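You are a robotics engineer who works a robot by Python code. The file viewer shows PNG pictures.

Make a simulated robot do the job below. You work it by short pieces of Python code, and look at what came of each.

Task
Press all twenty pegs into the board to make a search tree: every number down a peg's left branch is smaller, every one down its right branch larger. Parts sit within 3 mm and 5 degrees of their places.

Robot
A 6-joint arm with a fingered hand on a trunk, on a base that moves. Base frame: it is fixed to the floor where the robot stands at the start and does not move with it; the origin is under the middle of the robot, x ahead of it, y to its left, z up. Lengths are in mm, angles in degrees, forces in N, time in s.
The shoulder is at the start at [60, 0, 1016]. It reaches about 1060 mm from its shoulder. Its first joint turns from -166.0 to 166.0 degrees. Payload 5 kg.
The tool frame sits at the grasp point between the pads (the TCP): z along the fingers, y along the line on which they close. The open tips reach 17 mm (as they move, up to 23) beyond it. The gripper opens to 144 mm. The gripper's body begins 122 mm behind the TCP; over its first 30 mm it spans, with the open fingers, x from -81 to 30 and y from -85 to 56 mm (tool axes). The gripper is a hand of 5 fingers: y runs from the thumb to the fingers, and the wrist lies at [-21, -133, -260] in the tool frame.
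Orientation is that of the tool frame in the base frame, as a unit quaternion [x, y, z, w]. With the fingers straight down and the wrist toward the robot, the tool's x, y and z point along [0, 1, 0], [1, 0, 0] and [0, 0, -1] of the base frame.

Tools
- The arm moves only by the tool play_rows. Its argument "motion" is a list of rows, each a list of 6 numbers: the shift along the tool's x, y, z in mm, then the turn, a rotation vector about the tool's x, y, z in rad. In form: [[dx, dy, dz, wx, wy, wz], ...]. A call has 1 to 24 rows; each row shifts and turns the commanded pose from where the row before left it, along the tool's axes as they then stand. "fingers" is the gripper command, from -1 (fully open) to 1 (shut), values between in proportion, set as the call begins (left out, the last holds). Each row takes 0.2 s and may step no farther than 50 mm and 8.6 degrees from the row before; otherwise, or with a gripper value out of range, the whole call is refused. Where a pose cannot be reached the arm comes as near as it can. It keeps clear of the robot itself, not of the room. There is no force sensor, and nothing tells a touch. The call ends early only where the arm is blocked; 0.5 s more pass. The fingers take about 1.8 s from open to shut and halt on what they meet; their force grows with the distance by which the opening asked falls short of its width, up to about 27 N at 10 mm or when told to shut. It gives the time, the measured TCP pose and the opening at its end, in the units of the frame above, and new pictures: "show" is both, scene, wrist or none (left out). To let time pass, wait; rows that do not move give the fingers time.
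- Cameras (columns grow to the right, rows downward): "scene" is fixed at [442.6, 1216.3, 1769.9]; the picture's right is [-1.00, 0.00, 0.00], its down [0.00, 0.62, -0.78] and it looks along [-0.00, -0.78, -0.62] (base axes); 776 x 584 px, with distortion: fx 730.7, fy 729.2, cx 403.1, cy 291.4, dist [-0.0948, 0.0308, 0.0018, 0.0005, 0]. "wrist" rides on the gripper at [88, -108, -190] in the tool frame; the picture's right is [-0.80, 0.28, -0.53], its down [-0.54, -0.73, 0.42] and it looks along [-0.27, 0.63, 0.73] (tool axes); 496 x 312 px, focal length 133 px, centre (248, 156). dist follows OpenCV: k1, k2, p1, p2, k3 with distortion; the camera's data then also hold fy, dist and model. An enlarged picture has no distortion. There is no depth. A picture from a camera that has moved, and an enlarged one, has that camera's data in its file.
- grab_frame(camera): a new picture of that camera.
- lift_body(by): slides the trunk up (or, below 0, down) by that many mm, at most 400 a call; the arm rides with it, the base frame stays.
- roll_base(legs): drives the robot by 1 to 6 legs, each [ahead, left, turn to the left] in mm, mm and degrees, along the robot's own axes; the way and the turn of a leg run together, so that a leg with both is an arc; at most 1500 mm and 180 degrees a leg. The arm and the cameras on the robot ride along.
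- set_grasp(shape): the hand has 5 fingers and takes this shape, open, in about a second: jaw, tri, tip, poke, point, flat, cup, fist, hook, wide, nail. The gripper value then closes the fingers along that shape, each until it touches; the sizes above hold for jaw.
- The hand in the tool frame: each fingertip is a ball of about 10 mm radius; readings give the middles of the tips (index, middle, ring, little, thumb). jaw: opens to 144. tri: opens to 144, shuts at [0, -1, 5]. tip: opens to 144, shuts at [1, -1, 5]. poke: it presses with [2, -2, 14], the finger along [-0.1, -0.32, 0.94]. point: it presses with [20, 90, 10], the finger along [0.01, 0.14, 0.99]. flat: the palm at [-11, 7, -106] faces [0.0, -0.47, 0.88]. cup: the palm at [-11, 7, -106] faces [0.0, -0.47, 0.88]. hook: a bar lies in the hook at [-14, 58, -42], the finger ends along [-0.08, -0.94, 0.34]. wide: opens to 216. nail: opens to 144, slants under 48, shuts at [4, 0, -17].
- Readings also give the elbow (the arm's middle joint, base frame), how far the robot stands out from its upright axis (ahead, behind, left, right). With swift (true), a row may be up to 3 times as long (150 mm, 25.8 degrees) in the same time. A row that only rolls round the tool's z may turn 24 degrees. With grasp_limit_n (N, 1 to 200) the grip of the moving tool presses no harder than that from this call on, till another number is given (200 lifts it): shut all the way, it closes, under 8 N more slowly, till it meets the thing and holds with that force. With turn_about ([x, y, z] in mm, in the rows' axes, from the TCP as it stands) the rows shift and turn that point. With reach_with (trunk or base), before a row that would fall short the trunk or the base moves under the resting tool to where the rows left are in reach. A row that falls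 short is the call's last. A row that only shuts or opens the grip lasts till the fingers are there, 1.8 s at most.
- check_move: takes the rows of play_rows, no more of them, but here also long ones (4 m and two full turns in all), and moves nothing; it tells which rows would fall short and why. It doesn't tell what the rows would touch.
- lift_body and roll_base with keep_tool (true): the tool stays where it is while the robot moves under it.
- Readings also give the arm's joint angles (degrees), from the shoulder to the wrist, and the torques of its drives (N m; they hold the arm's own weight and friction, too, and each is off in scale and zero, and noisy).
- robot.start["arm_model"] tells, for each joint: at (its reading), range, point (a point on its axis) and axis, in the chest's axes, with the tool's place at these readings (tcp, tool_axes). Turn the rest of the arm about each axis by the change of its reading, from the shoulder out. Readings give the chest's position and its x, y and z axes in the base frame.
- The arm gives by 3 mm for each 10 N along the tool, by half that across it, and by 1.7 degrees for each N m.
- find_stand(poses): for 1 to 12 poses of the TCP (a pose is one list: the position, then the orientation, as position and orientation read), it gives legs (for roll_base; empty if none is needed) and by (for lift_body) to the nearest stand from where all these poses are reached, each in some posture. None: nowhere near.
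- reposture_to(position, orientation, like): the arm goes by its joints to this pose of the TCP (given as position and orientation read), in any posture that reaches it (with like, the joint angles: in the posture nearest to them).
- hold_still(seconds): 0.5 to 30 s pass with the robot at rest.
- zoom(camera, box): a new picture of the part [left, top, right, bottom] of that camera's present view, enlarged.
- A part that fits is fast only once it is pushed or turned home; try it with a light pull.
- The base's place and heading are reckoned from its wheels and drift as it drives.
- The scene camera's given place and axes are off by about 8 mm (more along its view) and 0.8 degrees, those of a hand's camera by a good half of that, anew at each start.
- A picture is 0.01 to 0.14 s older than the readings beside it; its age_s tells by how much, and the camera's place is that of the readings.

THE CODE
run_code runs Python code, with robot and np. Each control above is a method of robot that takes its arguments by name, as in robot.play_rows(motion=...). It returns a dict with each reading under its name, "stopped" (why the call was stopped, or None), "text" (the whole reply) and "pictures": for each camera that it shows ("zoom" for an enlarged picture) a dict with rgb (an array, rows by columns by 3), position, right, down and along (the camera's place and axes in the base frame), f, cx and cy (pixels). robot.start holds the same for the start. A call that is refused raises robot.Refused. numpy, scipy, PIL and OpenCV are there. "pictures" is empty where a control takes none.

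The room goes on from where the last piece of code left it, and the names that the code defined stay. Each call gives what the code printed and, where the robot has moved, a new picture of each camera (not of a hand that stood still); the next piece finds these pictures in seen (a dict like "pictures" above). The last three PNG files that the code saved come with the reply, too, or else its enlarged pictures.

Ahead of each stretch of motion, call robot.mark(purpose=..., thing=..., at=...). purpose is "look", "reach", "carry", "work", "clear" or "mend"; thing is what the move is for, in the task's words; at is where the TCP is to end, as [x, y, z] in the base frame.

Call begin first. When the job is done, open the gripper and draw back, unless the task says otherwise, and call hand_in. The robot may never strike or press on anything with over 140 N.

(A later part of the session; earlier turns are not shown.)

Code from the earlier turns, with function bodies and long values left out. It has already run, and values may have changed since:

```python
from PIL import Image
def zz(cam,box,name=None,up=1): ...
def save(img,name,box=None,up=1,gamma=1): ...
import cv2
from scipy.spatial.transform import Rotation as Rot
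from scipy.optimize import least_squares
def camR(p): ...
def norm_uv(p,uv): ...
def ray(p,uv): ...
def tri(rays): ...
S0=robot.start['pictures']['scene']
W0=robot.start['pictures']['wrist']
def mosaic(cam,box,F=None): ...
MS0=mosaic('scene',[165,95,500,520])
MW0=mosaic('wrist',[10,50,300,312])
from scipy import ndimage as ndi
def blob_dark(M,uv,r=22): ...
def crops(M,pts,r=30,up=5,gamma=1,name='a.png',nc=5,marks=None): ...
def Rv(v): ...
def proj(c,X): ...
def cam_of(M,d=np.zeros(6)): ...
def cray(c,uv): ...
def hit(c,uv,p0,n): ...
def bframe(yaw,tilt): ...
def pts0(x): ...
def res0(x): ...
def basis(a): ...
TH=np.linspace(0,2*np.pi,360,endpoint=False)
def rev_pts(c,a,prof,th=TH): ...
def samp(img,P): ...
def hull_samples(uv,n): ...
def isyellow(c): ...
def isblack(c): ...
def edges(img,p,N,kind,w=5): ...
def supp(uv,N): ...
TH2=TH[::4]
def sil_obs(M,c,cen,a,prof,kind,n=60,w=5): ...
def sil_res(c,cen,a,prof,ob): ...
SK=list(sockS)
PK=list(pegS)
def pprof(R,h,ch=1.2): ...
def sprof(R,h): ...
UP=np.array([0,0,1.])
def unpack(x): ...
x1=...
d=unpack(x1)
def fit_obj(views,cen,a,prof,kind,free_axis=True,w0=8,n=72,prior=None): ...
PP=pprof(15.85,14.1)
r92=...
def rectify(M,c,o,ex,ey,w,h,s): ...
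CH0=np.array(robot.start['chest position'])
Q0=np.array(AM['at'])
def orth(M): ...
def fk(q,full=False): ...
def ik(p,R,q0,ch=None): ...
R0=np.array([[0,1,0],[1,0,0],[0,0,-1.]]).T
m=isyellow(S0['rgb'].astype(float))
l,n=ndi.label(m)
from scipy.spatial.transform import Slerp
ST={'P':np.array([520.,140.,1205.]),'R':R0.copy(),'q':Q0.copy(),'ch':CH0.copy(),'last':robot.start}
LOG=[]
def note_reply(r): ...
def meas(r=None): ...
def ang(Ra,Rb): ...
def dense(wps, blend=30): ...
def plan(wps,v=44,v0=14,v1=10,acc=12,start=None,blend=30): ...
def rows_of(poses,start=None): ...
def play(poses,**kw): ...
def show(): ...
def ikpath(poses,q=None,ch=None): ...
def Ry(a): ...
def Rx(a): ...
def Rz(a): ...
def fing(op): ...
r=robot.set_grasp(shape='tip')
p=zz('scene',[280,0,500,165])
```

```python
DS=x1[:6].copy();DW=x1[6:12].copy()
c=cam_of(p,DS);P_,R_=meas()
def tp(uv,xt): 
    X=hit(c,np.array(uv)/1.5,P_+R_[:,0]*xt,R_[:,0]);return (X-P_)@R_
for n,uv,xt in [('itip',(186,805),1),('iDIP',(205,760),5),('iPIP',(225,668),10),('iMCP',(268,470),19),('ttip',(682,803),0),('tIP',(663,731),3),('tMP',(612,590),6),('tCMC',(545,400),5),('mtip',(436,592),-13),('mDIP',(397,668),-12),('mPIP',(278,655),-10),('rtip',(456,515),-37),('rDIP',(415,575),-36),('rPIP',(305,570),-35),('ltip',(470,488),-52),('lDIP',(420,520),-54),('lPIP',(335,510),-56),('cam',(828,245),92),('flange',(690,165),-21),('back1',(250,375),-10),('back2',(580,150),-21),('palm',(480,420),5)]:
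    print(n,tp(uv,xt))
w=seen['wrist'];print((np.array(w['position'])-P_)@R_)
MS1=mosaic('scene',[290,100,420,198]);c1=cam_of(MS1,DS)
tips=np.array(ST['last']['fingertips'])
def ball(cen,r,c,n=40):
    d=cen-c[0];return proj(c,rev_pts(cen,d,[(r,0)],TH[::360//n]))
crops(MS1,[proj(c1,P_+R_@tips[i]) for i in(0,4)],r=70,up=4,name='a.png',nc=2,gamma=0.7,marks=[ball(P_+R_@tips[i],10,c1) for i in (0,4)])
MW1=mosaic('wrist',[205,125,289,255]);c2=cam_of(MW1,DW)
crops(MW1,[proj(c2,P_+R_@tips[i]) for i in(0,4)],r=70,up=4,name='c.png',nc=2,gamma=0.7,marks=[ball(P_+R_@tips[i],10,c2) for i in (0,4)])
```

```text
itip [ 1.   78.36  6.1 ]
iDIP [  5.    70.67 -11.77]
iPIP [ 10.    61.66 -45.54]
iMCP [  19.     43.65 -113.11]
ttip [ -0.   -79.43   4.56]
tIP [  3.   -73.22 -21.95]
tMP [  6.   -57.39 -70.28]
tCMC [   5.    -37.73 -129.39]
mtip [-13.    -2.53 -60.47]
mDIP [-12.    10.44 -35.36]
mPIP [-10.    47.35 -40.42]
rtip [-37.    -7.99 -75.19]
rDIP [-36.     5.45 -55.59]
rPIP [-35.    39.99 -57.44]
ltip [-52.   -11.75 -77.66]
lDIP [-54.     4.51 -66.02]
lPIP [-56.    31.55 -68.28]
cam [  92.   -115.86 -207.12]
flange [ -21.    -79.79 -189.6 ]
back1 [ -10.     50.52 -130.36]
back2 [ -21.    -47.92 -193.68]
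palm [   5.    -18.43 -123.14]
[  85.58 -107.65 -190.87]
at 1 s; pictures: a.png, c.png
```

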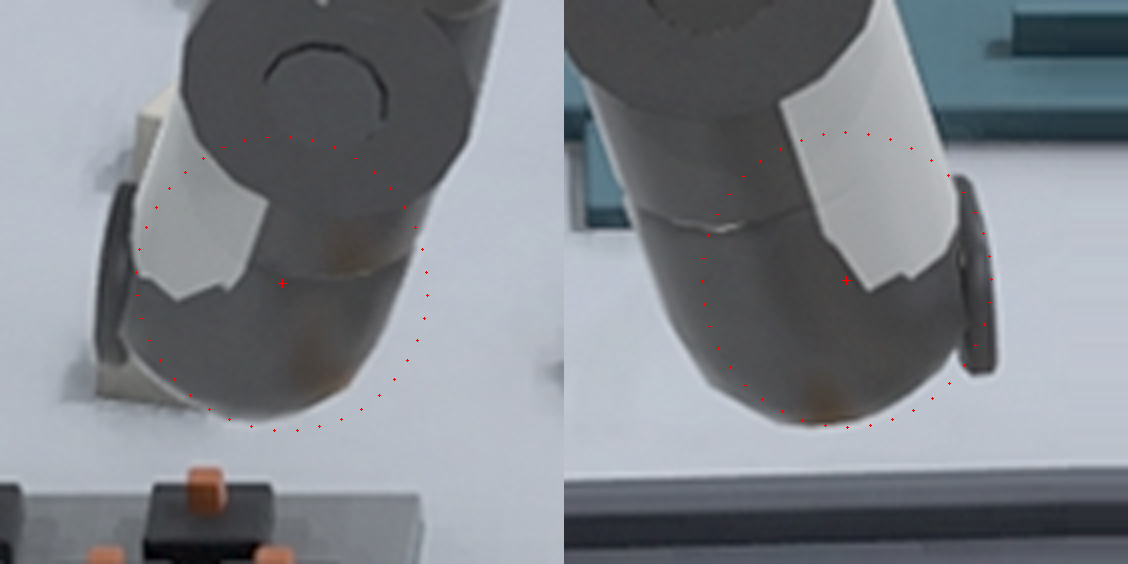

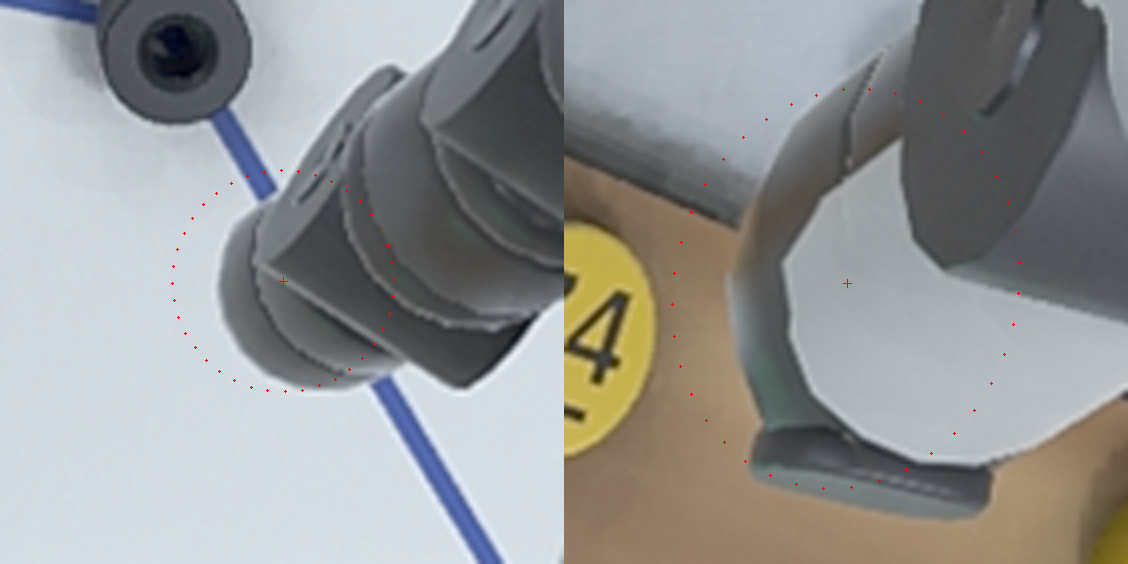

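```python
WORLD={}
def set_world(x):
    d=unpack(x);WORLD.update(B=d['B'],bo=d['bo'].copy(),zt=x[31],rack=(x[12:15].copy(),Rz(x[15])),sock={k:d['obj']['s'+k][0] for k in SK})
set_world(x1)
PEG={k:(d['obj']['p'+k][0].copy(),d['obj']['p'+k][1].copy()) for k in PK};PEG['92']=(r92[0],r92[1])
def caps(shape,op):
    yi=op/2+8;yt=-op/2-10.5;s=(140-op)/140.
    C=[('itip',(1,yi,5.5),(3,yi-2+3*s,-13),9.3,9.8),('idip',(5,yi-4+6*s,-12),(10,yi-15+34*s,-45),11,11.5),('iprox',(10,yi-15+34*s,-45),(19,44,-112),11.5,14),
       ('ttip',(0,yt,3.5),(2,yt+5*(1-s),-20),9.8,11),('tmid',(3,yt+6-8*s,-22),(6,-57+24*s,-68),12.5,14),('tprox',(6,-57+24*s,-72),(5,-38,-125),17,22)]
    if shape=='tip': C+=[('m1',(-13,-4,-60),(-12,10,-35),9.5,11),('m2',(-12,10,-35),(-10,47,-40),11,12)]
    else: C+=[('mtip',(-16,yi,6),(-15,yi+4,-14),9.3,10),('mdip',(-15,yi+4,-14),(-12,yi+4+25*s,-46),11,12),('mprox',(-12,yi+4+25*s,-46),(-8,50,-115),12,13)]
    C+=[('m3',(-10,47,-40),(-8,48,-115),12,13),('r2',(-36,5,-54),(-35,40,-56),11,12),('r3',(-35,40,-56),(-34,42,-115),12,13),('l2',(-55,4,-64),(-58,32,-66),11,12),('l3',(-58,32,-66),(-64,34,-112),12,16)]
    for xx in(12,-22,-58): C.append(('palm',(xx,38,-122),(-21+(xx+21)*0.6,-55,-175),22,30))
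    C+=[('flange',(-21,-80,-189),(-21,-95,-208),46,46),('wrist',(-21,-95,-208),(-21,-133,-260),48,58),('cam',(88,-110,-196),(95,-124,-214),24,26),('brk',(20,-100,-200),(90,-115,-205),14,14)]
    return C
_cc={}
def spheres(shape,op):
    key=(shape,round(op))
    if key not in _cc:
        S=[];N=[]
        for n,a,b,ra,rb in caps(shape,op):
            a=np.array(a,float);b=np.array(b,float);k=max(2,int(np.linalg.norm(b-a)/(0.5*ra))+1)
            for t in np.linspace(0,1,k): S.append(np.r_[a+(b-a)*t,ra+(rb-ra)*t]);N.append(n)
        _cc[key]=(np.array(S),N)
    return _cc[key]
def sdbox(X,c,R,h):
    q=abs((X-c)@R)-h;return np.linalg.norm(np.maximum(q,0),axis=1)+np.minimum(q.max(1),0)
def sdcyl(X,top,a,r,h):
    v=X-(top-a*h/2);z=v@a;q=np.stack([np.linalg.norm(v-z[:,None]*a,axis=1)-r,abs(z)-h/2],1);return np.linalg.norm(np.maximum(q,0),axis=1)+np.minimum(q.max(1),0)
def env_d(X,skip=()):
    B=WORLD['B'];bo=WORLD['bo'];zt=WORLD['zt'];ro,Rr=WORLD['rack'];D={}
    D['table']=sdbox(X,ro*[1,1,0]+Rr@[230,-700,zt-20],Rr,np.array([348,1155,20]))
    D['rack']=sdbox(X,ro-[0,0,9],Rr,np.array([58,315.2,9]))
    D['board']=sdbox(X,bo+B@[0,180,-6],B,np.array([330.5,180,6]))
    for k,s in WORLD['sock'].items():
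        if 's'+k not in skip: D['s'+k]=sdcyl(X,s,B[:,2],11,14)
    for k,(c,a) in PEG.items():
        if 'p'+k not in skip: D['p'+k]=np.minimum(sdcyl(X,c,a,16,14),sdcyl(X,c,a,4,26))
    return D
def clear(P,R,shape='tip',op=48,skip=(),q=None,n=3,extra=None):
    S,N=spheres(shape,op);X=P+S[:,:3]@R.T;rad=S[:,3];N=list(N)
    if extra is not None: X=np.vstack([X,P+extra[:,:3]@R.T]);rad=np.r_[rad,extra[:,3]];N+=['held']*len(extra)
    if q is not None:
        pts=fk(q,True)[2]+ST['ch']
        A=np.array([pts[i]+(pts[j]-pts[i])*t for i,j in((3,4),(4,5)) for t in np.linspace(0,1,8)]);X=np.vstack([X,A]);rad=np.r_[rad,np.full(8,65),np.full(8,52)];N+=['arm']*16
    out=[]
    for k,dv in env_d(X,skip).items():
        if k in skip: continue
        dv=dv-rad;i=np.argmin(dv);out.append((round(float(dv[i]),1),k,N[i]))
    return sorted(out)[:n]
def check(poses,shape='tip',op=48,skip=(),extra=None,verbose=True,q=None):
    Q,E=ikpath(poses,q);best={}
    for i,(p,R) in enumerate(poses):
        for dv,k,n in clear(p,R,shape,op[i] if np.ndim(op) else op,skip,Q[i],4,extra):
            if k not in best or dv<best[k][0]: best[k]=(dv,k,n,i)
    b=sorted(best.values())[:5];dq=np.abs(np.diff(np.vstack([ST['q'] if q is None else q,Q]),axis=0)).max()
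    if verbose: print(len(poses),'rows ikerr',round(E.max(),2),'dq',round(dq,1),'qmin',Q.min(0).round(),'qmax',Q.max(0).round(),b)
    return b,Q,E
G=np.array([0.7,-1,4.7])
def down(yaw): return Rz(yaw)@R0
def lean(yaw,a): return down(yaw)@Ry(-a)
pU2=PEG['U2'][0]+[0,0,11]
for yaw in (0,15,30):
    R=lean(yaw,55);print(yaw,clear(pU2-R@G,R,op=50,skip=('pU2',)),ik(pU2-R@G,R,[-70,60,0,55,-90,120,20]))
    R=lean(yaw,-35);print(yaw,clear(pU2+[0,20,5]-R@G,R,op=32,skip=('pU2',)))
R=lean(15,55);hov=pU2+[0,15,45]-R@G
pl=plan([([430,400,1080],lean(8,30),150),(hov,R)]);check(pl,op=60)
print(robot.check_move(motion=rows_of(pl))['text'])
```

```text
0 [(1.0, 'table', 'itip'), (41.8, 'rack', 'itip'), (121.3, 'p78', 'itip')] (array([-75.31,  62.95,   0.  ,  56.12, -94.6 , 126.66,  19.33]), np.float64(0.0004059434838000834))
0 [(6.2, 'table', 'itip'), (10.3, 'rack', 'l2'), (37.1, 'p78', 'l3')]
15 [(1.0, 'table', 'itip'), (42.2, 'rack', 'ttip'), (122.5, 'p78', 'ttip')] (array([-78.47,  53.8 ,   0.  ,  73.32, -90.51, 107.57,  30.29]), np.float64(0.0014279132434429492))
15 [(6.2, 'table', 'itip'), (10.3, 'rack', 'l2'), (54.3, 'p78', 'palm')]
30 [(1.0, 'table', 'itip'), (33.4, 'rack', 'ttip'), (113.5, 'p78', 'ttip')] (array([-80.84,  45.64,   0.  ,  88.63, -91.87,  91.66,  38.85]), np.float64(0.0011268865162108155))
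30 [(6.2, 'table', 'itip'), (11.3, 'rack', 'l2'), (66.3, 'p78', 'palm')]
16 rows ikerr 0.03 dq 7.3 qmin [-79. -15.   0.  69. -93.  75.   4.] qmax [-23.  52.   0.  99. -37. 112.  27.] [(36.9, 'pU2', 'ttip', 15), (46.0, 'table', 'itip', 15), (67.2, 'rack', 'ttip', 15), (133.6, 'p78', 'ttip', 13), (168.4, 'board', 'itip', 10)]
every row is in reach
fingertips at the last pose, as now bent (base frame): [[447.0, 515.0, 853.0], [357.0, 539.0, 902.0], [352.0, 537.0, 931.0], [351.0, 531.0, 946.0], [293.0, 476.0, 855.0]]
at 1 s; pictures: scene, wrist
```

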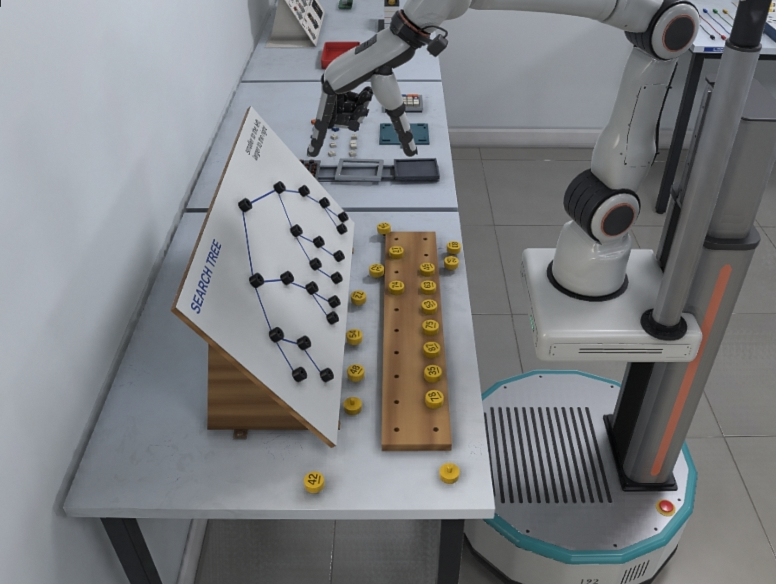

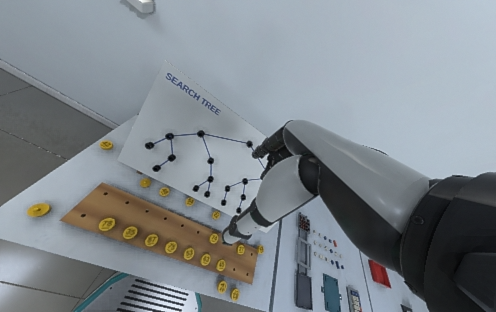

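```python
robot.mark(purpose='reach',thing='upside-down peg at the front left',at=hov.tolist())
play(pl,fingers=fing(50));show()
print(ST['last']['text'])
```

```text
t 5.0 cmd [372.84 500.7  855.68] meas-cmd [-0.34 -0.4   0.72] rot [-0.09  0.2   0.19] open 49.0 q [-78.6, 51.3, 0.0, 70.3, -92.6, 111.9, 23.6] ch [2.1, 2.4, 1017.0]
 tips [[0.0, 35.6, 5.9], [-11.5, -6.1, -67.0], [-35.4, -9.9, -78.8], [-52.1, -11.0, -87.7], [-0.2, -35.6, 4.2]]
time_s: 5.0
position: [372.5, 500.3, 856.4]
orientation: [0.538, 0.705, -0.282, 0.366]
opening: 49.0
shape: tip
fingertips: [[0.0, 35.6, 5.9], [-11.5, -6.1, -67.0], [-35.4, -9.9, -78.8], [-52.1, -11.0, -87.7], [-0.2, -35.6, 4.2]]
joint angles: [-78.6, 51.3, 0.0, 70.3, -92.6, 111.9, 23.6]
joint torques: [-0.97, -35.69, 0.71, -13.66, -2.64, 0.11, 0.33]
elbow: [119.1, 297.3, 1205.4]
joints allow a turn about the tool's z of: [40.0, -120.0]
trunk travel left (down, up): [-425.0, 165.0]
robot x, y, heading: [1.2, 1.9, 0.1]
stands out: [430.0, 319.0, 721.0, 319.0]
chest position: [2.1, 2.4, 1017.0]
chest axes: [[1.0, 0.0, -0.0002], [0.0, 1.0, -0.0024], [0.0002, 0.0024, 1.0]]
at 5 s; pictures: scene, wrist
```

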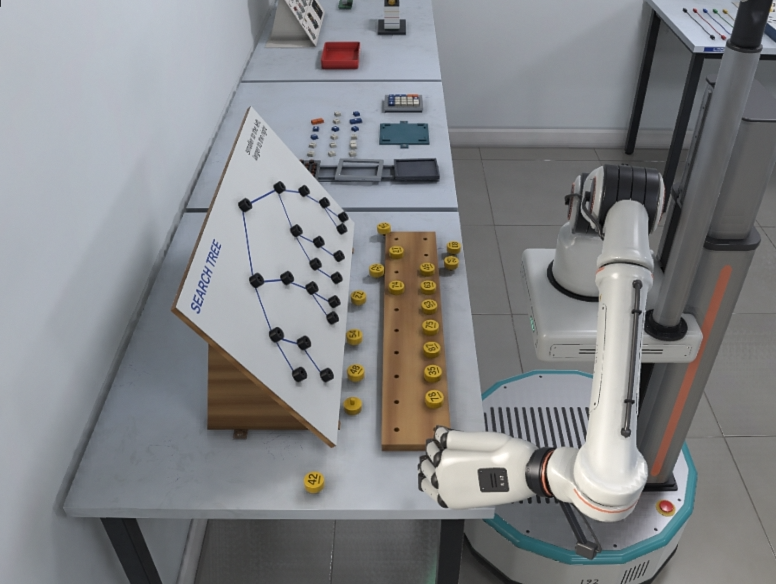

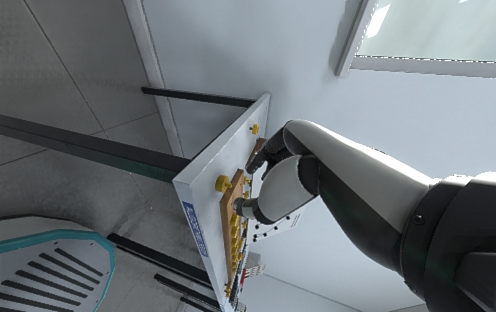

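```python
MW2=mosaic('wrist',[195,105,305,305]);V2=(MW2,ST['P'].copy(),ST['R'].copy(),ST['last'])
save(np.rot90(MW2['rgb']).copy(),'a.png',up=1.4,gamma=0.8)
P_,R_=meas();print((np.array(MW2['position'])-P_)@R_,camR(MW2).T@R_)
```

```text
[  87.55 -107.8  -189.77] [[-0.8   0.28 -0.54]
 [-0.54 -0.73  0.42]
 [-0.27  0.63  0.73]]
at 5 s; pictures: a.png
```

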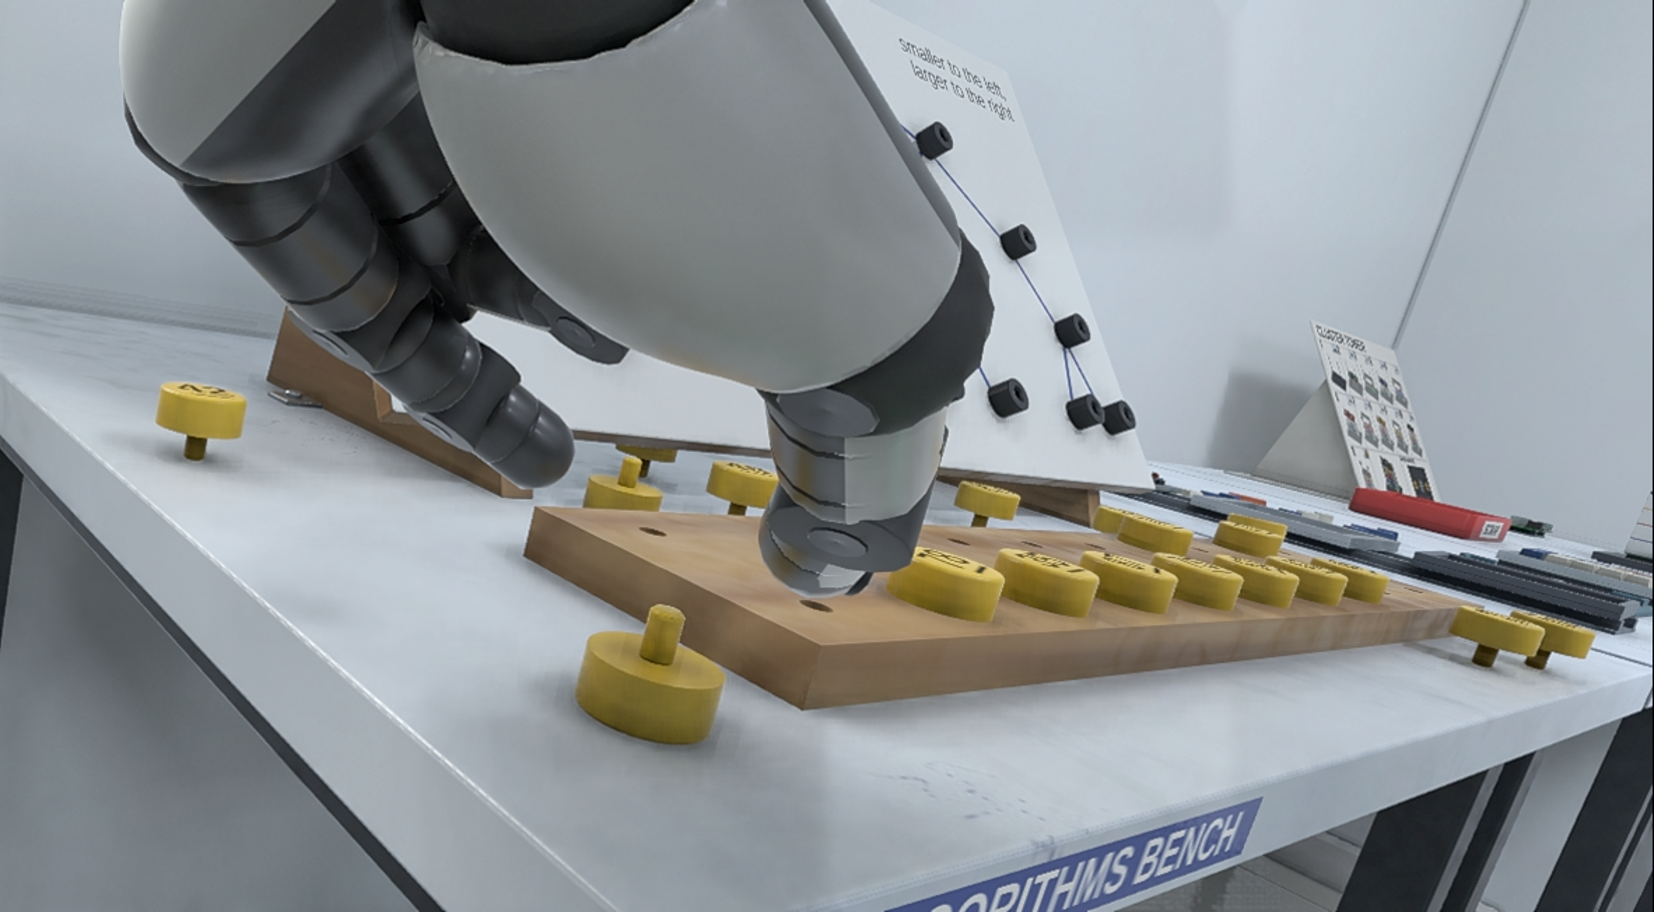

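```python
SPROF=sprof(10.87,14.2)
def cmove(c,x): return (c[0]+c[1]@x[:3],c[1]@Rv(np.radians(x[3:6])),c[2],c[3])
def visible(M,c,X,m=10):
    Y=(X-c[0])@c[1]
    if Y[2]<40: return False
    u=proj(c,X);h,w=M['rgb'].shape[:2];return m<u[0]<w-m and m<u[1]<h-m
def objs(skip=()):
    O={'s'+k:(s,WORLD['B'][:,2],SPROF,'sock') for k,s in WORLD['sock'].items() if k not in FILLED}
    O.update({'p'+k:(c,a,PP,'peg') for k,(c,a) in PEG.items()})
    return {k:v for k,v in O.items() if k not in skip}
FILLED={}
def localize(M,c0,skip=(),ws=(10,6,3,2),prior=(3,0.5),pts=(),verbose=True):
    O={k:v for k,v in objs(skip).items() if visible(M,c0,v[0])};x=np.zeros(6)
    for w in ws:
        c=cmove(c0,x);OB={k:sil_obs(M,c,*v,n=40,w=w) for k,v in O.items()};OB={k:v for k,v in OB.items() if len(v[0])>=6}
        PT={k:rev_pts(*O[k][:3],TH2) for k in OB}
        def f(x):
            c=cmove(c0,x);return np.concatenate([((e*N).sum(1)-supp(proj(c,PT[k]),N))/(0.5 if w<4 else 1.5) for k,(e,N) in OB.items()]+[(proj(c,X)-uv)/0.3 for X,uv in pts]+[x[:3]/prior[0],x[3:]/prior[1]])
        s=least_squares(f,x,loss='cauchy');x=s.x
    sd=np.sqrt(np.diag(np.linalg.inv(s.jac.T@s.jac)))
    if verbose: print('loc',x,'sd',sd,'med',round(np.median(abs(s.fun))*0.5,2),'n',len(s.fun),len(OB))
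    return cmove(c0,x),OB
def overlay(M,c,name,extra=(),up=1,rot=0,box=None,gamma=0.8,skip=()):
    im=(255*(M['rgb']/255.)**gamma).astype(np.uint8);im=cv2.resize(im,None,fx=up,fy=up,interpolation=cv2.INTER_CUBIC)
    L=[]
    for k,v in objs(skip).items():
        if visible(M,c,v[0]): L.append(hull_samples(proj(c,rev_pts(*v[:3],TH2)),30)[0])
    for pp in L+list(extra):
        for q in np.reshape(pp,(-1,2)): cv2.circle(im,(int(round((q[0]+.5)*up-.5)),int(round((q[1]+.5)*up-.5))),1,(255,0,0),-1)
    if box is not None: b=[max(0,int(v*up)) for v in box];im=im[b[1]:b[3],b[0]:b[2]]
    Image.fromarray(np.rot90(im,rot).copy()).save(name)
c2=cam_of(MW2,DW)
def rackc():
    ro,Rr=WORLD['rack'];return [ro+Rr@[sx*58,sy*315.2,z] for sx in(-1,1) for sy in(-1,1) for z in(0,-18)]
overlay(MW2,c2,'a.png',extra=[proj(c2,np.array(rackc()))],up=1.4,rot=1)
c2,OB=localize(MW2,c2,ws=(14,10,6,3,2));print(OB.keys())
overlay(MW2,c2,'b.png',extra=[proj(c2,np.array(rackc()))],up=1.4,rot=1)
```

```text
loc [-4.98  1.14  0.15  0.11 -0.    0.02] sd [0.1  0.17 0.24 0.02 0.01 0.01] med 0.26 n 523 24
dict_keys(['sR', 'sRLLR', 'sRLRR', 'sRR', 'sRRR', 'sRRRL', 'sRRRR', 'p92', 'p27', 'p32', 'p74', 'p72', 'p48', 'p42', 'pU2', 'p83', 'p24', 'p45', 'p63', 'p53', 'p75', 'p87', 'p35', 'p78'])
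at 5 s; pictures: a.png, b.png
```

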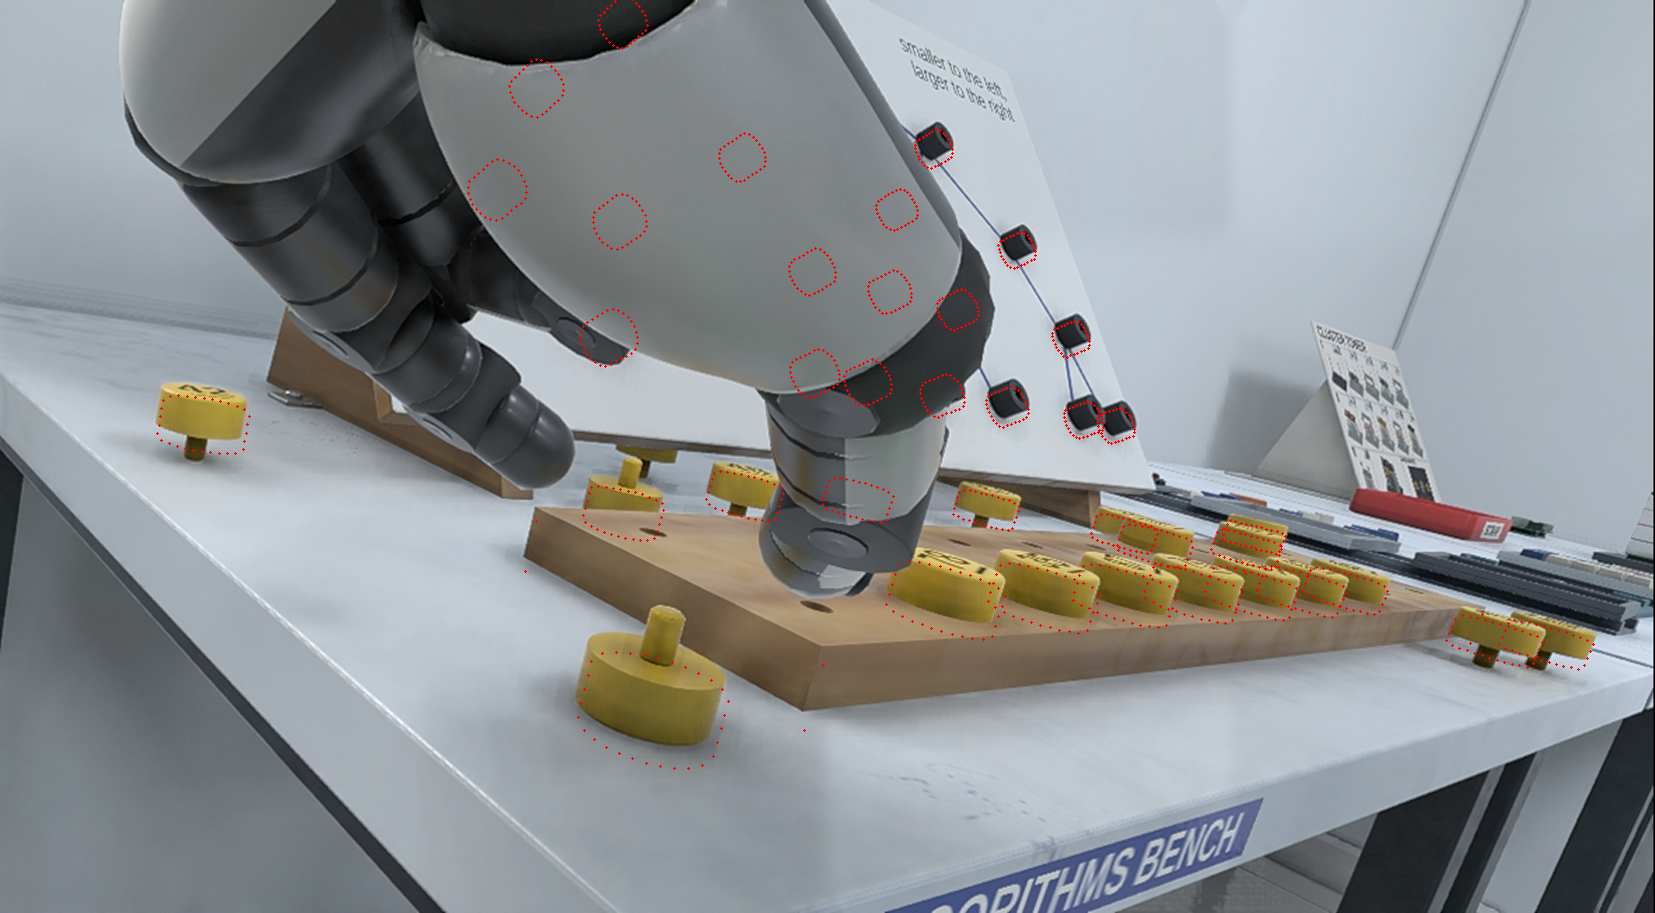

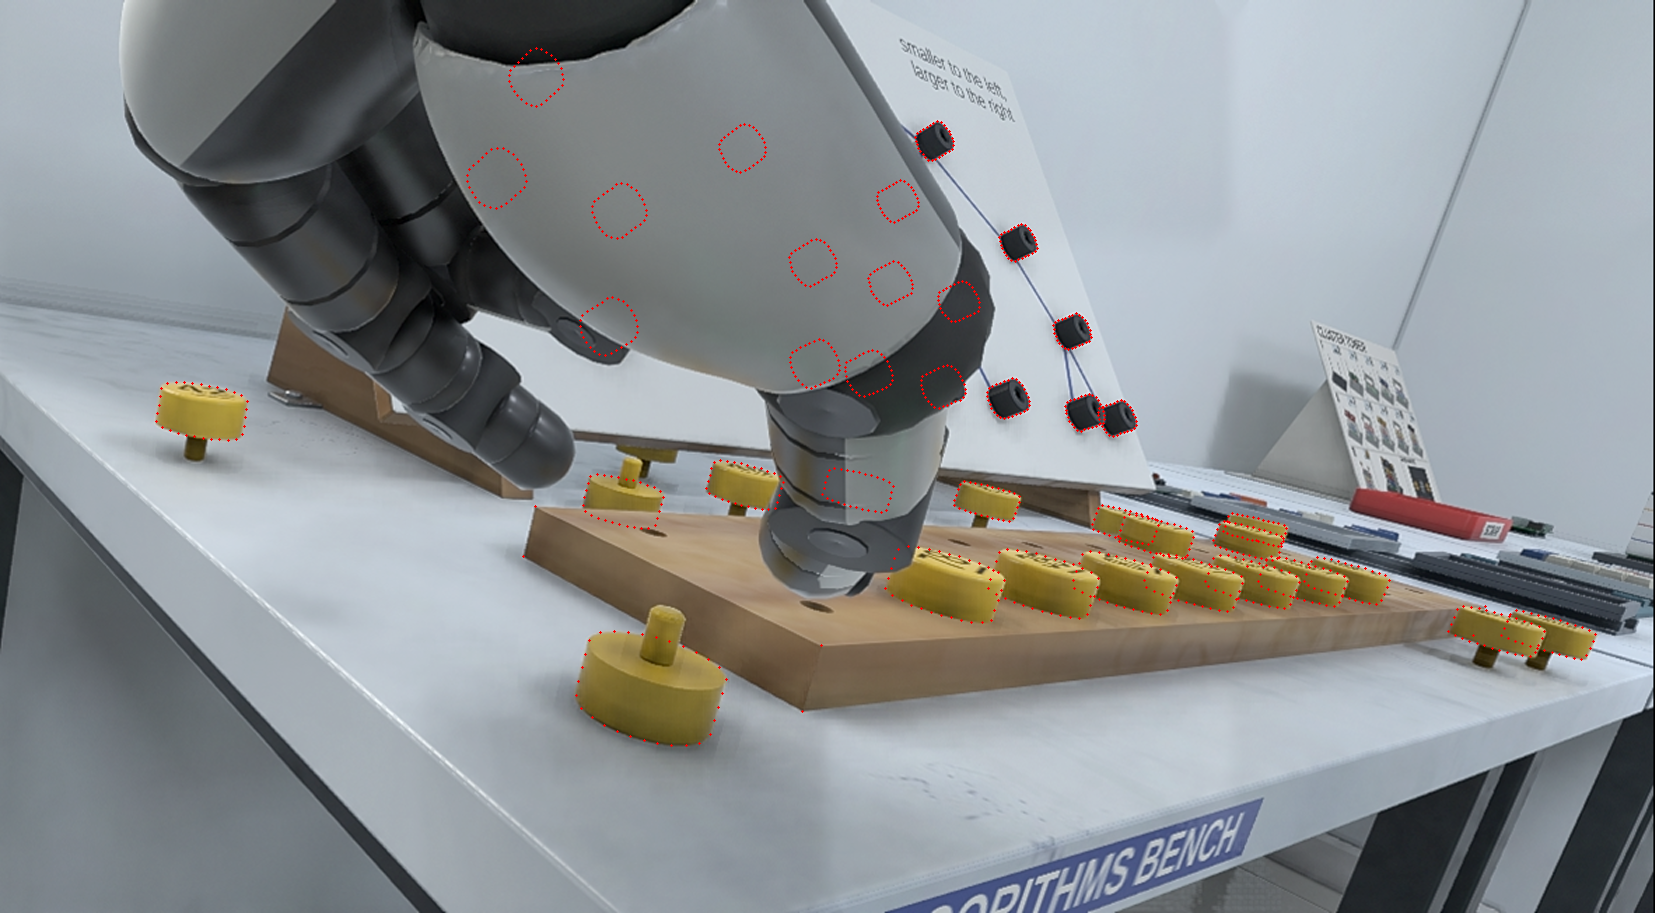

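```python
def unrot(M,uv,up=1.4):
    w=M['rgb'].shape[1];return np.array([w-1-((uv[1]+.5)/up-.5),(uv[0]+.5)/up-.5])
Xh=hit(c2,unrot(MW2,(643,476)),[0,0,796.4],UP);print(Xh)
rH=fit_obj([(MW2,c2)],Xh+[0,0,26],UP,PP,'peg',free_axis=False,prior=lambda c,a:[(c[2]-822.4)/0.1],n=120);print(rH[0],rH[3],len(rH[2][0][0]))
def tip_obs(M,c,cen,r,axis,w=8,n=60,lim=0.15):
    d=cen-c[0];X=rev_pts(cen,d,[(r,0)],np.linspace(0,2*np.pi,n,endpoint=False));keep=((X-cen)/r)@axis>lim;X=X[keep]
    p=proj(c,X);N=p-proj(c,cen);N/=np.linalg.norm(N,axis=1)[:,None];t=np.arange(-w,w+.01,0.25)
    C=samp(M['rgb'],p[:,None]+N[:,None]*t[None,:,None])[...,0];g=ndi.gaussian_filter1d(C,3,axis=1,order=1);j=g.argmax(1);ok=(g.max(1)>1.5)&(j>2)&(j<len(t)-3)
    return (p+N*t[j][:,None])[ok],N[ok]
P_,R_=meas();tips=np.array(ST['last']['fingertips'])
ax_i=np.array([-0.15,-0.1,1]);ax_t=np.array([-0.1,0.1,1])
T2=[tip_obs(MW2,c2,P_+R_@tips[i]+[0,0,-3],9.3,R_@np.array([0.3,0,1]),w=16,lim=-0.1) for i in(0,4)]
crops(MW2,[proj(c2,P_+R_@tips[i]) for i in(0,4)]+[proj(c2,rH[0])],r=70,up=4,name='a.png',nc=3,gamma=0.8,marks=[T2[0][0],T2[1][0],np.vstack([rH[2][0][0],proj(c2,rev_pts(rH[0],UP,[(3,-26)],TH[::30]))])])
```

```text
[616.95 245.44 796.4 ]
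[617.01 248.76 822.4 ] [0.59 0.65 0.1  0.01 0.01] 37
at 5 s; pictures: a.png
```

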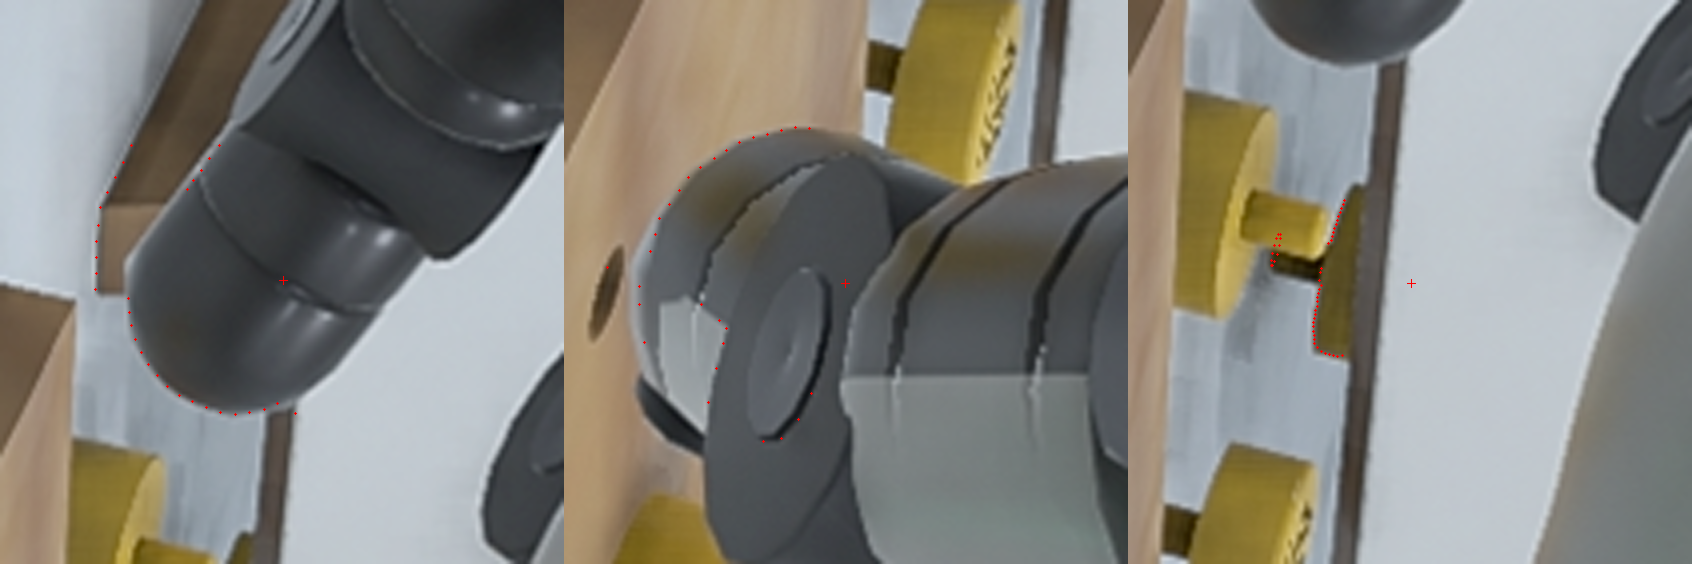

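```python
r1=LOG[0][2];P1,R1=meas(r1);P1=(P1+np.array(robot.start['position']))/2;R1=R0.copy();tips1=np.array(r1['fingertips'])
P2,R2=meas();tips2=np.array(ST['last']['fingertips'])
cS1=cam_of(MS1,DS);cw0=cam_of(MW0,DW);cW1=(cw0[0],cw0[1],MW1['f'],np.array([MW1['cx'],MW1['cy']],float))
def arc_obs(M,uv,rp,a0,a1,w=6,n=24):
    a=np.radians(np.linspace(a0,a1,n));N=np.stack([np.cos(a),np.sin(a)],1);p=np.array(uv)+rp*N;t=np.arange(-w,w+.01,0.25)
    C=samp(M['rgb'],p[:,None]+N[:,None]*t[None,:,None])[...,0];g=ndi.gaussian_filter1d(C,3,axis=1,order=1);j=g.argmax(1)
    return p+N*t[j][:,None],N
def cropuv(c,X,px,r=70,up=4,off=0): return np.round(proj(c,X))-r+(np.array(px,float)-[off,0]+.5)/up-.5
cW1o=cam_of(MW1,DW);Pq,Rq=meas(r1)
BO=[('S',0,arc_obs(MS1,cropuv(cS1,Pq+Rq@tips1[0],(255,290)),32,15,135)),('S',4,arc_obs(MS1,cropuv(cS1,Pq+Rq@tips1[4],(820,280),off=564),36,40,165)),
    ('W1',0,arc_obs(MW1,cropuv(cW1o,Pq+Rq@tips1[0],(320,288)),25,70,220)),('W2',0,arc_obs(MW2,cropuv(c2,P2+R2@tips2[0],(235,305)),27,45,175))]
MN=(np.array([88,-108,-190.]),R2.T@camR(MW2))
def w2b(x): return x[:3],Rv(np.radians(x[3:6])),1+x[6]/100
CEN=np.array([500,120,850.])
def tob(x,X): t,R,s=w2b(x);return CEN+t+s*(X-CEN)@R.T
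def tow(x,X): t,R,s=w2b(x);return CEN+((X-CEN-t)@R)/s
def mount(x): return MN[0]+x[7:10],MN[1]@Rv(np.radians(x[10:13]))
HE=[(cw0,P1,R1),(c2,P2,R2)]
def ballres(c,cen,r,ob):
    return np.array([np.linalg.norm(np.cross(cen-c[0],cray(c,e)[1]))-r for e in ob[0]])
def resHE(x):
    mp,mR=mount(x);t,Rb,s=w2b(x);r=[]
    for c,P,R in HE:
        r+=[(tob(x,c[0])-(P+R@mp))/0.7,np.degrees(Rot.from_matrix((Rb@c[1]).T@R@mR).as_rotvec())/0.15]
    for v,i,ob in BO:
        rad=x[13] if i==0 else x[14]
        if v=='S': r.append(ballres(cS1,tow(x,P1+R1@tips1[i]),rad,ob)/1.5)
        else:
            M,tt=(MW1,tips1) if v=='W1' else (MW2,tips2)
            r.append(ballres((mp,mR,M['f'],np.array([M['cx'],M['cy']])),tt[i],rad,ob)/1.2)
    return np.concatenate(r+[x[:13]/[10,10,10,.1,.1,.5,.7,4,4,4,.4,.4,.4]])
s=least_squares(resHE,np.r_[np.zeros(13),9,10]);XH=s.x;print(XH);print(np.sqrt(np.diag(np.linalg.inv(s.jac.T@s.jac))));print(s.fun[:12],np.abs(s.fun[12:-13]).max())
print(mount(XH)[0],'table z in base',tob(XH,np.array([373,482,796.4])))
crops(MS1,[b[2][0].mean(0) for b in BO[:2]],r=60,up=4,name='a.png',nc=2,marks=[b[2][0] for b in BO[:2]])
```

```text
[-2.21  4.82  3.49 -0.04  0.05 -0.13 -0.53  1.6  -2.89 -2.93  0.16 -0.03 -0.08  9.62 10.85]
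[0.63 0.81 0.72 0.08 0.08 0.11 0.18 0.77 0.85 1.17 0.14 0.12 0.12 0.44 0.57]
[-0.79 -0.26 -0.11 -0.06  0.1   0.31 -0.01  0.23  0.08  0.38 -0.29 -0.4 ] 0.9608308526832277
[  89.6  -110.89 -192.93] table z in base [372.22 485.16 800.05]
at 5 s; pictures: a.png
```

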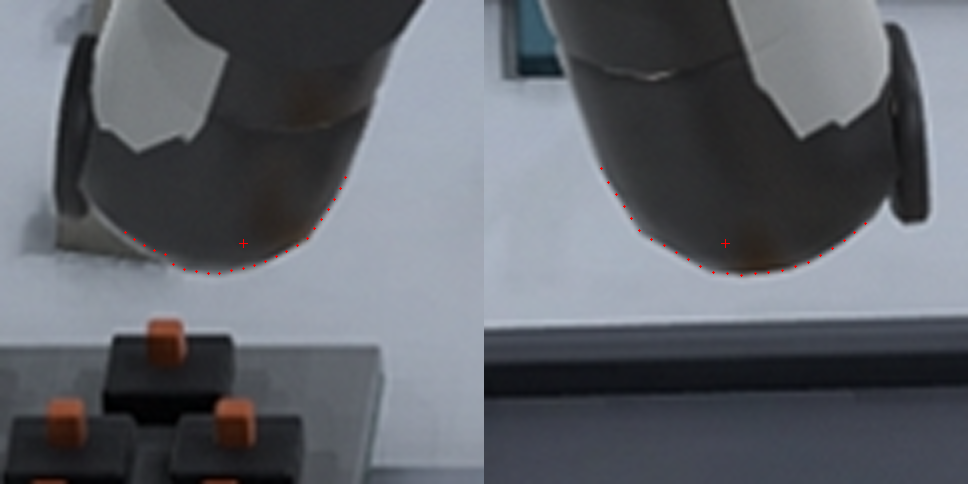

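```python
def resHE2(x): return np.r_[resHE(x),(x[6]+0.12)/0.07]
s=least_squares(resHE2,XH);XH=s.x;print(XH,s.fun[:12]);t_,Rb_,s_=w2b(XH)
# keep the world level
XH[3:5]=0;t_,Rb_,s_=w2b(XH)
PEG['H']=(rH[0],UP.copy())
WORLD['B']=Rb_@WORLD['B'];WORLD['bo']=tob(XH,WORLD['bo']);WORLD['zt']=tob(XH,np.array([500,120,WORLD['zt']]))[2];WORLD['rack']=(tob(XH,WORLD['rack'][0]),Rb_@WORLD['rack'][1])
WORLD['sock']={k:tob(XH,v) for k,v in WORLD['sock'].items()};PEG={k:(tob(XH,c),Rb_@a) for k,(c,a) in PEG.items()}
SC=(tob(XH,cS1[0]),Rb_@cS1[1]);MOUNT=mount(XH);MOUNT=(MOUNT[0],orth(MOUNT[1]))
def scam(M): return (SC[0],SC[1],M['f'],np.array([M['cx'],M['cy']],float))
def wcam(M,P,R): return (P+R@MOUNT[0],R@MOUNT[1],M['f'],np.array([M['cx'],M['cy']],float))
def tool_of(c): R=c[1]@MOUNT[1].T;return c[0]-R@MOUNT[0],R
print(WORLD['zt'],MOUNT[0],PEG['U2'],PEG['H'])
c2,OB=localize(MW2,wcam(MW2,*meas()),skip=('pH',),ws=(5,3,2));Pa,Ra=tool_of(c2);print(Pa-ST['P'],Pa-meas()[0],np.degrees(Rot.from_matrix(Ra@ST['R'].T).as_rotvec()))
HEV=[((tob(XH,cw0[0]),Rb_@cw0[1]),P1,R1,np.array([520,140,1205.]),R0),(c2[:2],P2,R2,ST['P'].copy(),ST['R'].copy())]
print('tips world',Pa+tips2[[0,4]]@Ra.T)
# board support corners from the scene mosaic
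cS0=scam(MS0)
for n,uv in [('supp back bottom',(160,1200)),('supp front bottom',(634,1199)),('table NL',(1184,1484)),('table FL',(0,1486))]: print(n,hit(cS0,np.array(uv)/.6,[0,0,WORLD['zt']],UP))
cS=(SC[0],SC[1],730.,np.array([0,0.]))
for n,uv in [('table back left',(64,508)),('table back right',(184,211))]: print(n,hit(cS,norm_uv(S0,uv)[0]*730,[0,0,WORLD['zt']],UP))
```

```text
[-2.5   4.92  3.02 -0.04  0.08 -0.15 -0.17  2.41 -3.32 -4.56  0.1  -0.01 -0.08  9.26 10.31] [-0.6  -0.64 -0.29 -0.25  0.26  0.27 -0.28  1.01 -0.63  0.1   0.02 -0.3 ]
799.5276226413491 [  90.41 -111.32 -194.56] (array([371.44, 486.74, 799.53]), array([ 0.,  0., -1.])) (array([614.65, 253.15, 825.47]), array([0., 0., 1.]))
loc [-0.47 -0.54 -0.55 -0.01  0.04  0.13] sd [0.11 0.17 0.24 0.02 0.01 0.01] med 0.28 n 520 24
[-0.63  0.31  0.33] [-0.29  0.71 -0.39] [-0.02  0.09  0.17]
tips world [[407.83 505.66 852.57]
 [338.78 488.26 853.83]]
supp back bottom [783.6  392.08 799.53]
supp front bottom [554.49 390.06 799.53]
table NL [303.42 549.41 799.53]
table FL [818.56 553.27 799.53]
table back left [978.71 558.07 799.53]
table back right [ 992.65 -309.73  799.53]
at 5 s; pictures: none, as the robot has not moved
```

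```python
G=np.array([0,0,5.0])
def wview(box=(205,130,289,235),skip=(),**kw):
    M=mosaic('wrist',box);c,OB=localize(M,wcam(M,*meas()),skip=tuple(skip)+('pH',),**kw);return M,c
Rg=ST['R'].copy();tg=PEG['U2'][0]+[0,0,11.3]-Rg@G-(Pa-ST['P'])
robot.mark(purpose='reach',thing='upside-down peg at the front left',at=tg.tolist())
pl=plan([(tg+[0,0,15],Rg),(tg,Rg)],v=18,v0=10,v1=4,acc=5);check(pl,op=49,skip=('pU2',));play(pl);show()
M,c=wview((200,115,290,270),ws=(6,3,2));Pa,Ra=tool_of(c);tips=np.array(ST['last']['fingertips']);print(Pa-ST['P'],Pa+tips[[0,4]]@Ra.T)
overlay(M,c,'a.png',extra=[ball(Pa+Ra@tips[0],9.3,c),ball(Pa+Ra@tips[4],10.4,c)],up=2,rot=1)
```

```text
5 rows ikerr 0.05 dq 2.0 qmin [-79.  52.   0.  71. -92. 108.  25.] qmax [-79.  54.   0.  73. -91. 111.  30.] [(0.6, 'table', 'itip', 4), (41.7, 'rack', 'ttip', 3), (122.3, 'p78', 'ttip', 3), (147.4, 'board', 'itip', 1)]
t 6.2 cmd [371.01 490.39 813.36] meas-cmd [-0.81 -1.29  0.84] rot [-0.24 -0.08  0.05] open 49.0 q [-78.7, 53.3, 0.0, 73.3, -90.7, 108.0, 29.7] ch [2.1, 2.5, 1017.1]
 tips [[0.0, 35.6, 5.9], [-11.5, -6.1, -67.0], [-35.4, -9.9, -78.8], [-52.1, -11.0, -87.7], [-0.2, -35.6, 4.2]]
loc [ 0.04  0.18 -1.16  0.17 -0.18 -0.07] sd [0.09 0.16 0.2  0.02 0.01 0.01] med 0.26 n 375 19
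[-1.51 -0.31  0.31] [[405.11 494.73 810.2 ]
 [336.07 477.31 811.53]]
at 6 s; pictures: scene, wrist, a.png
```

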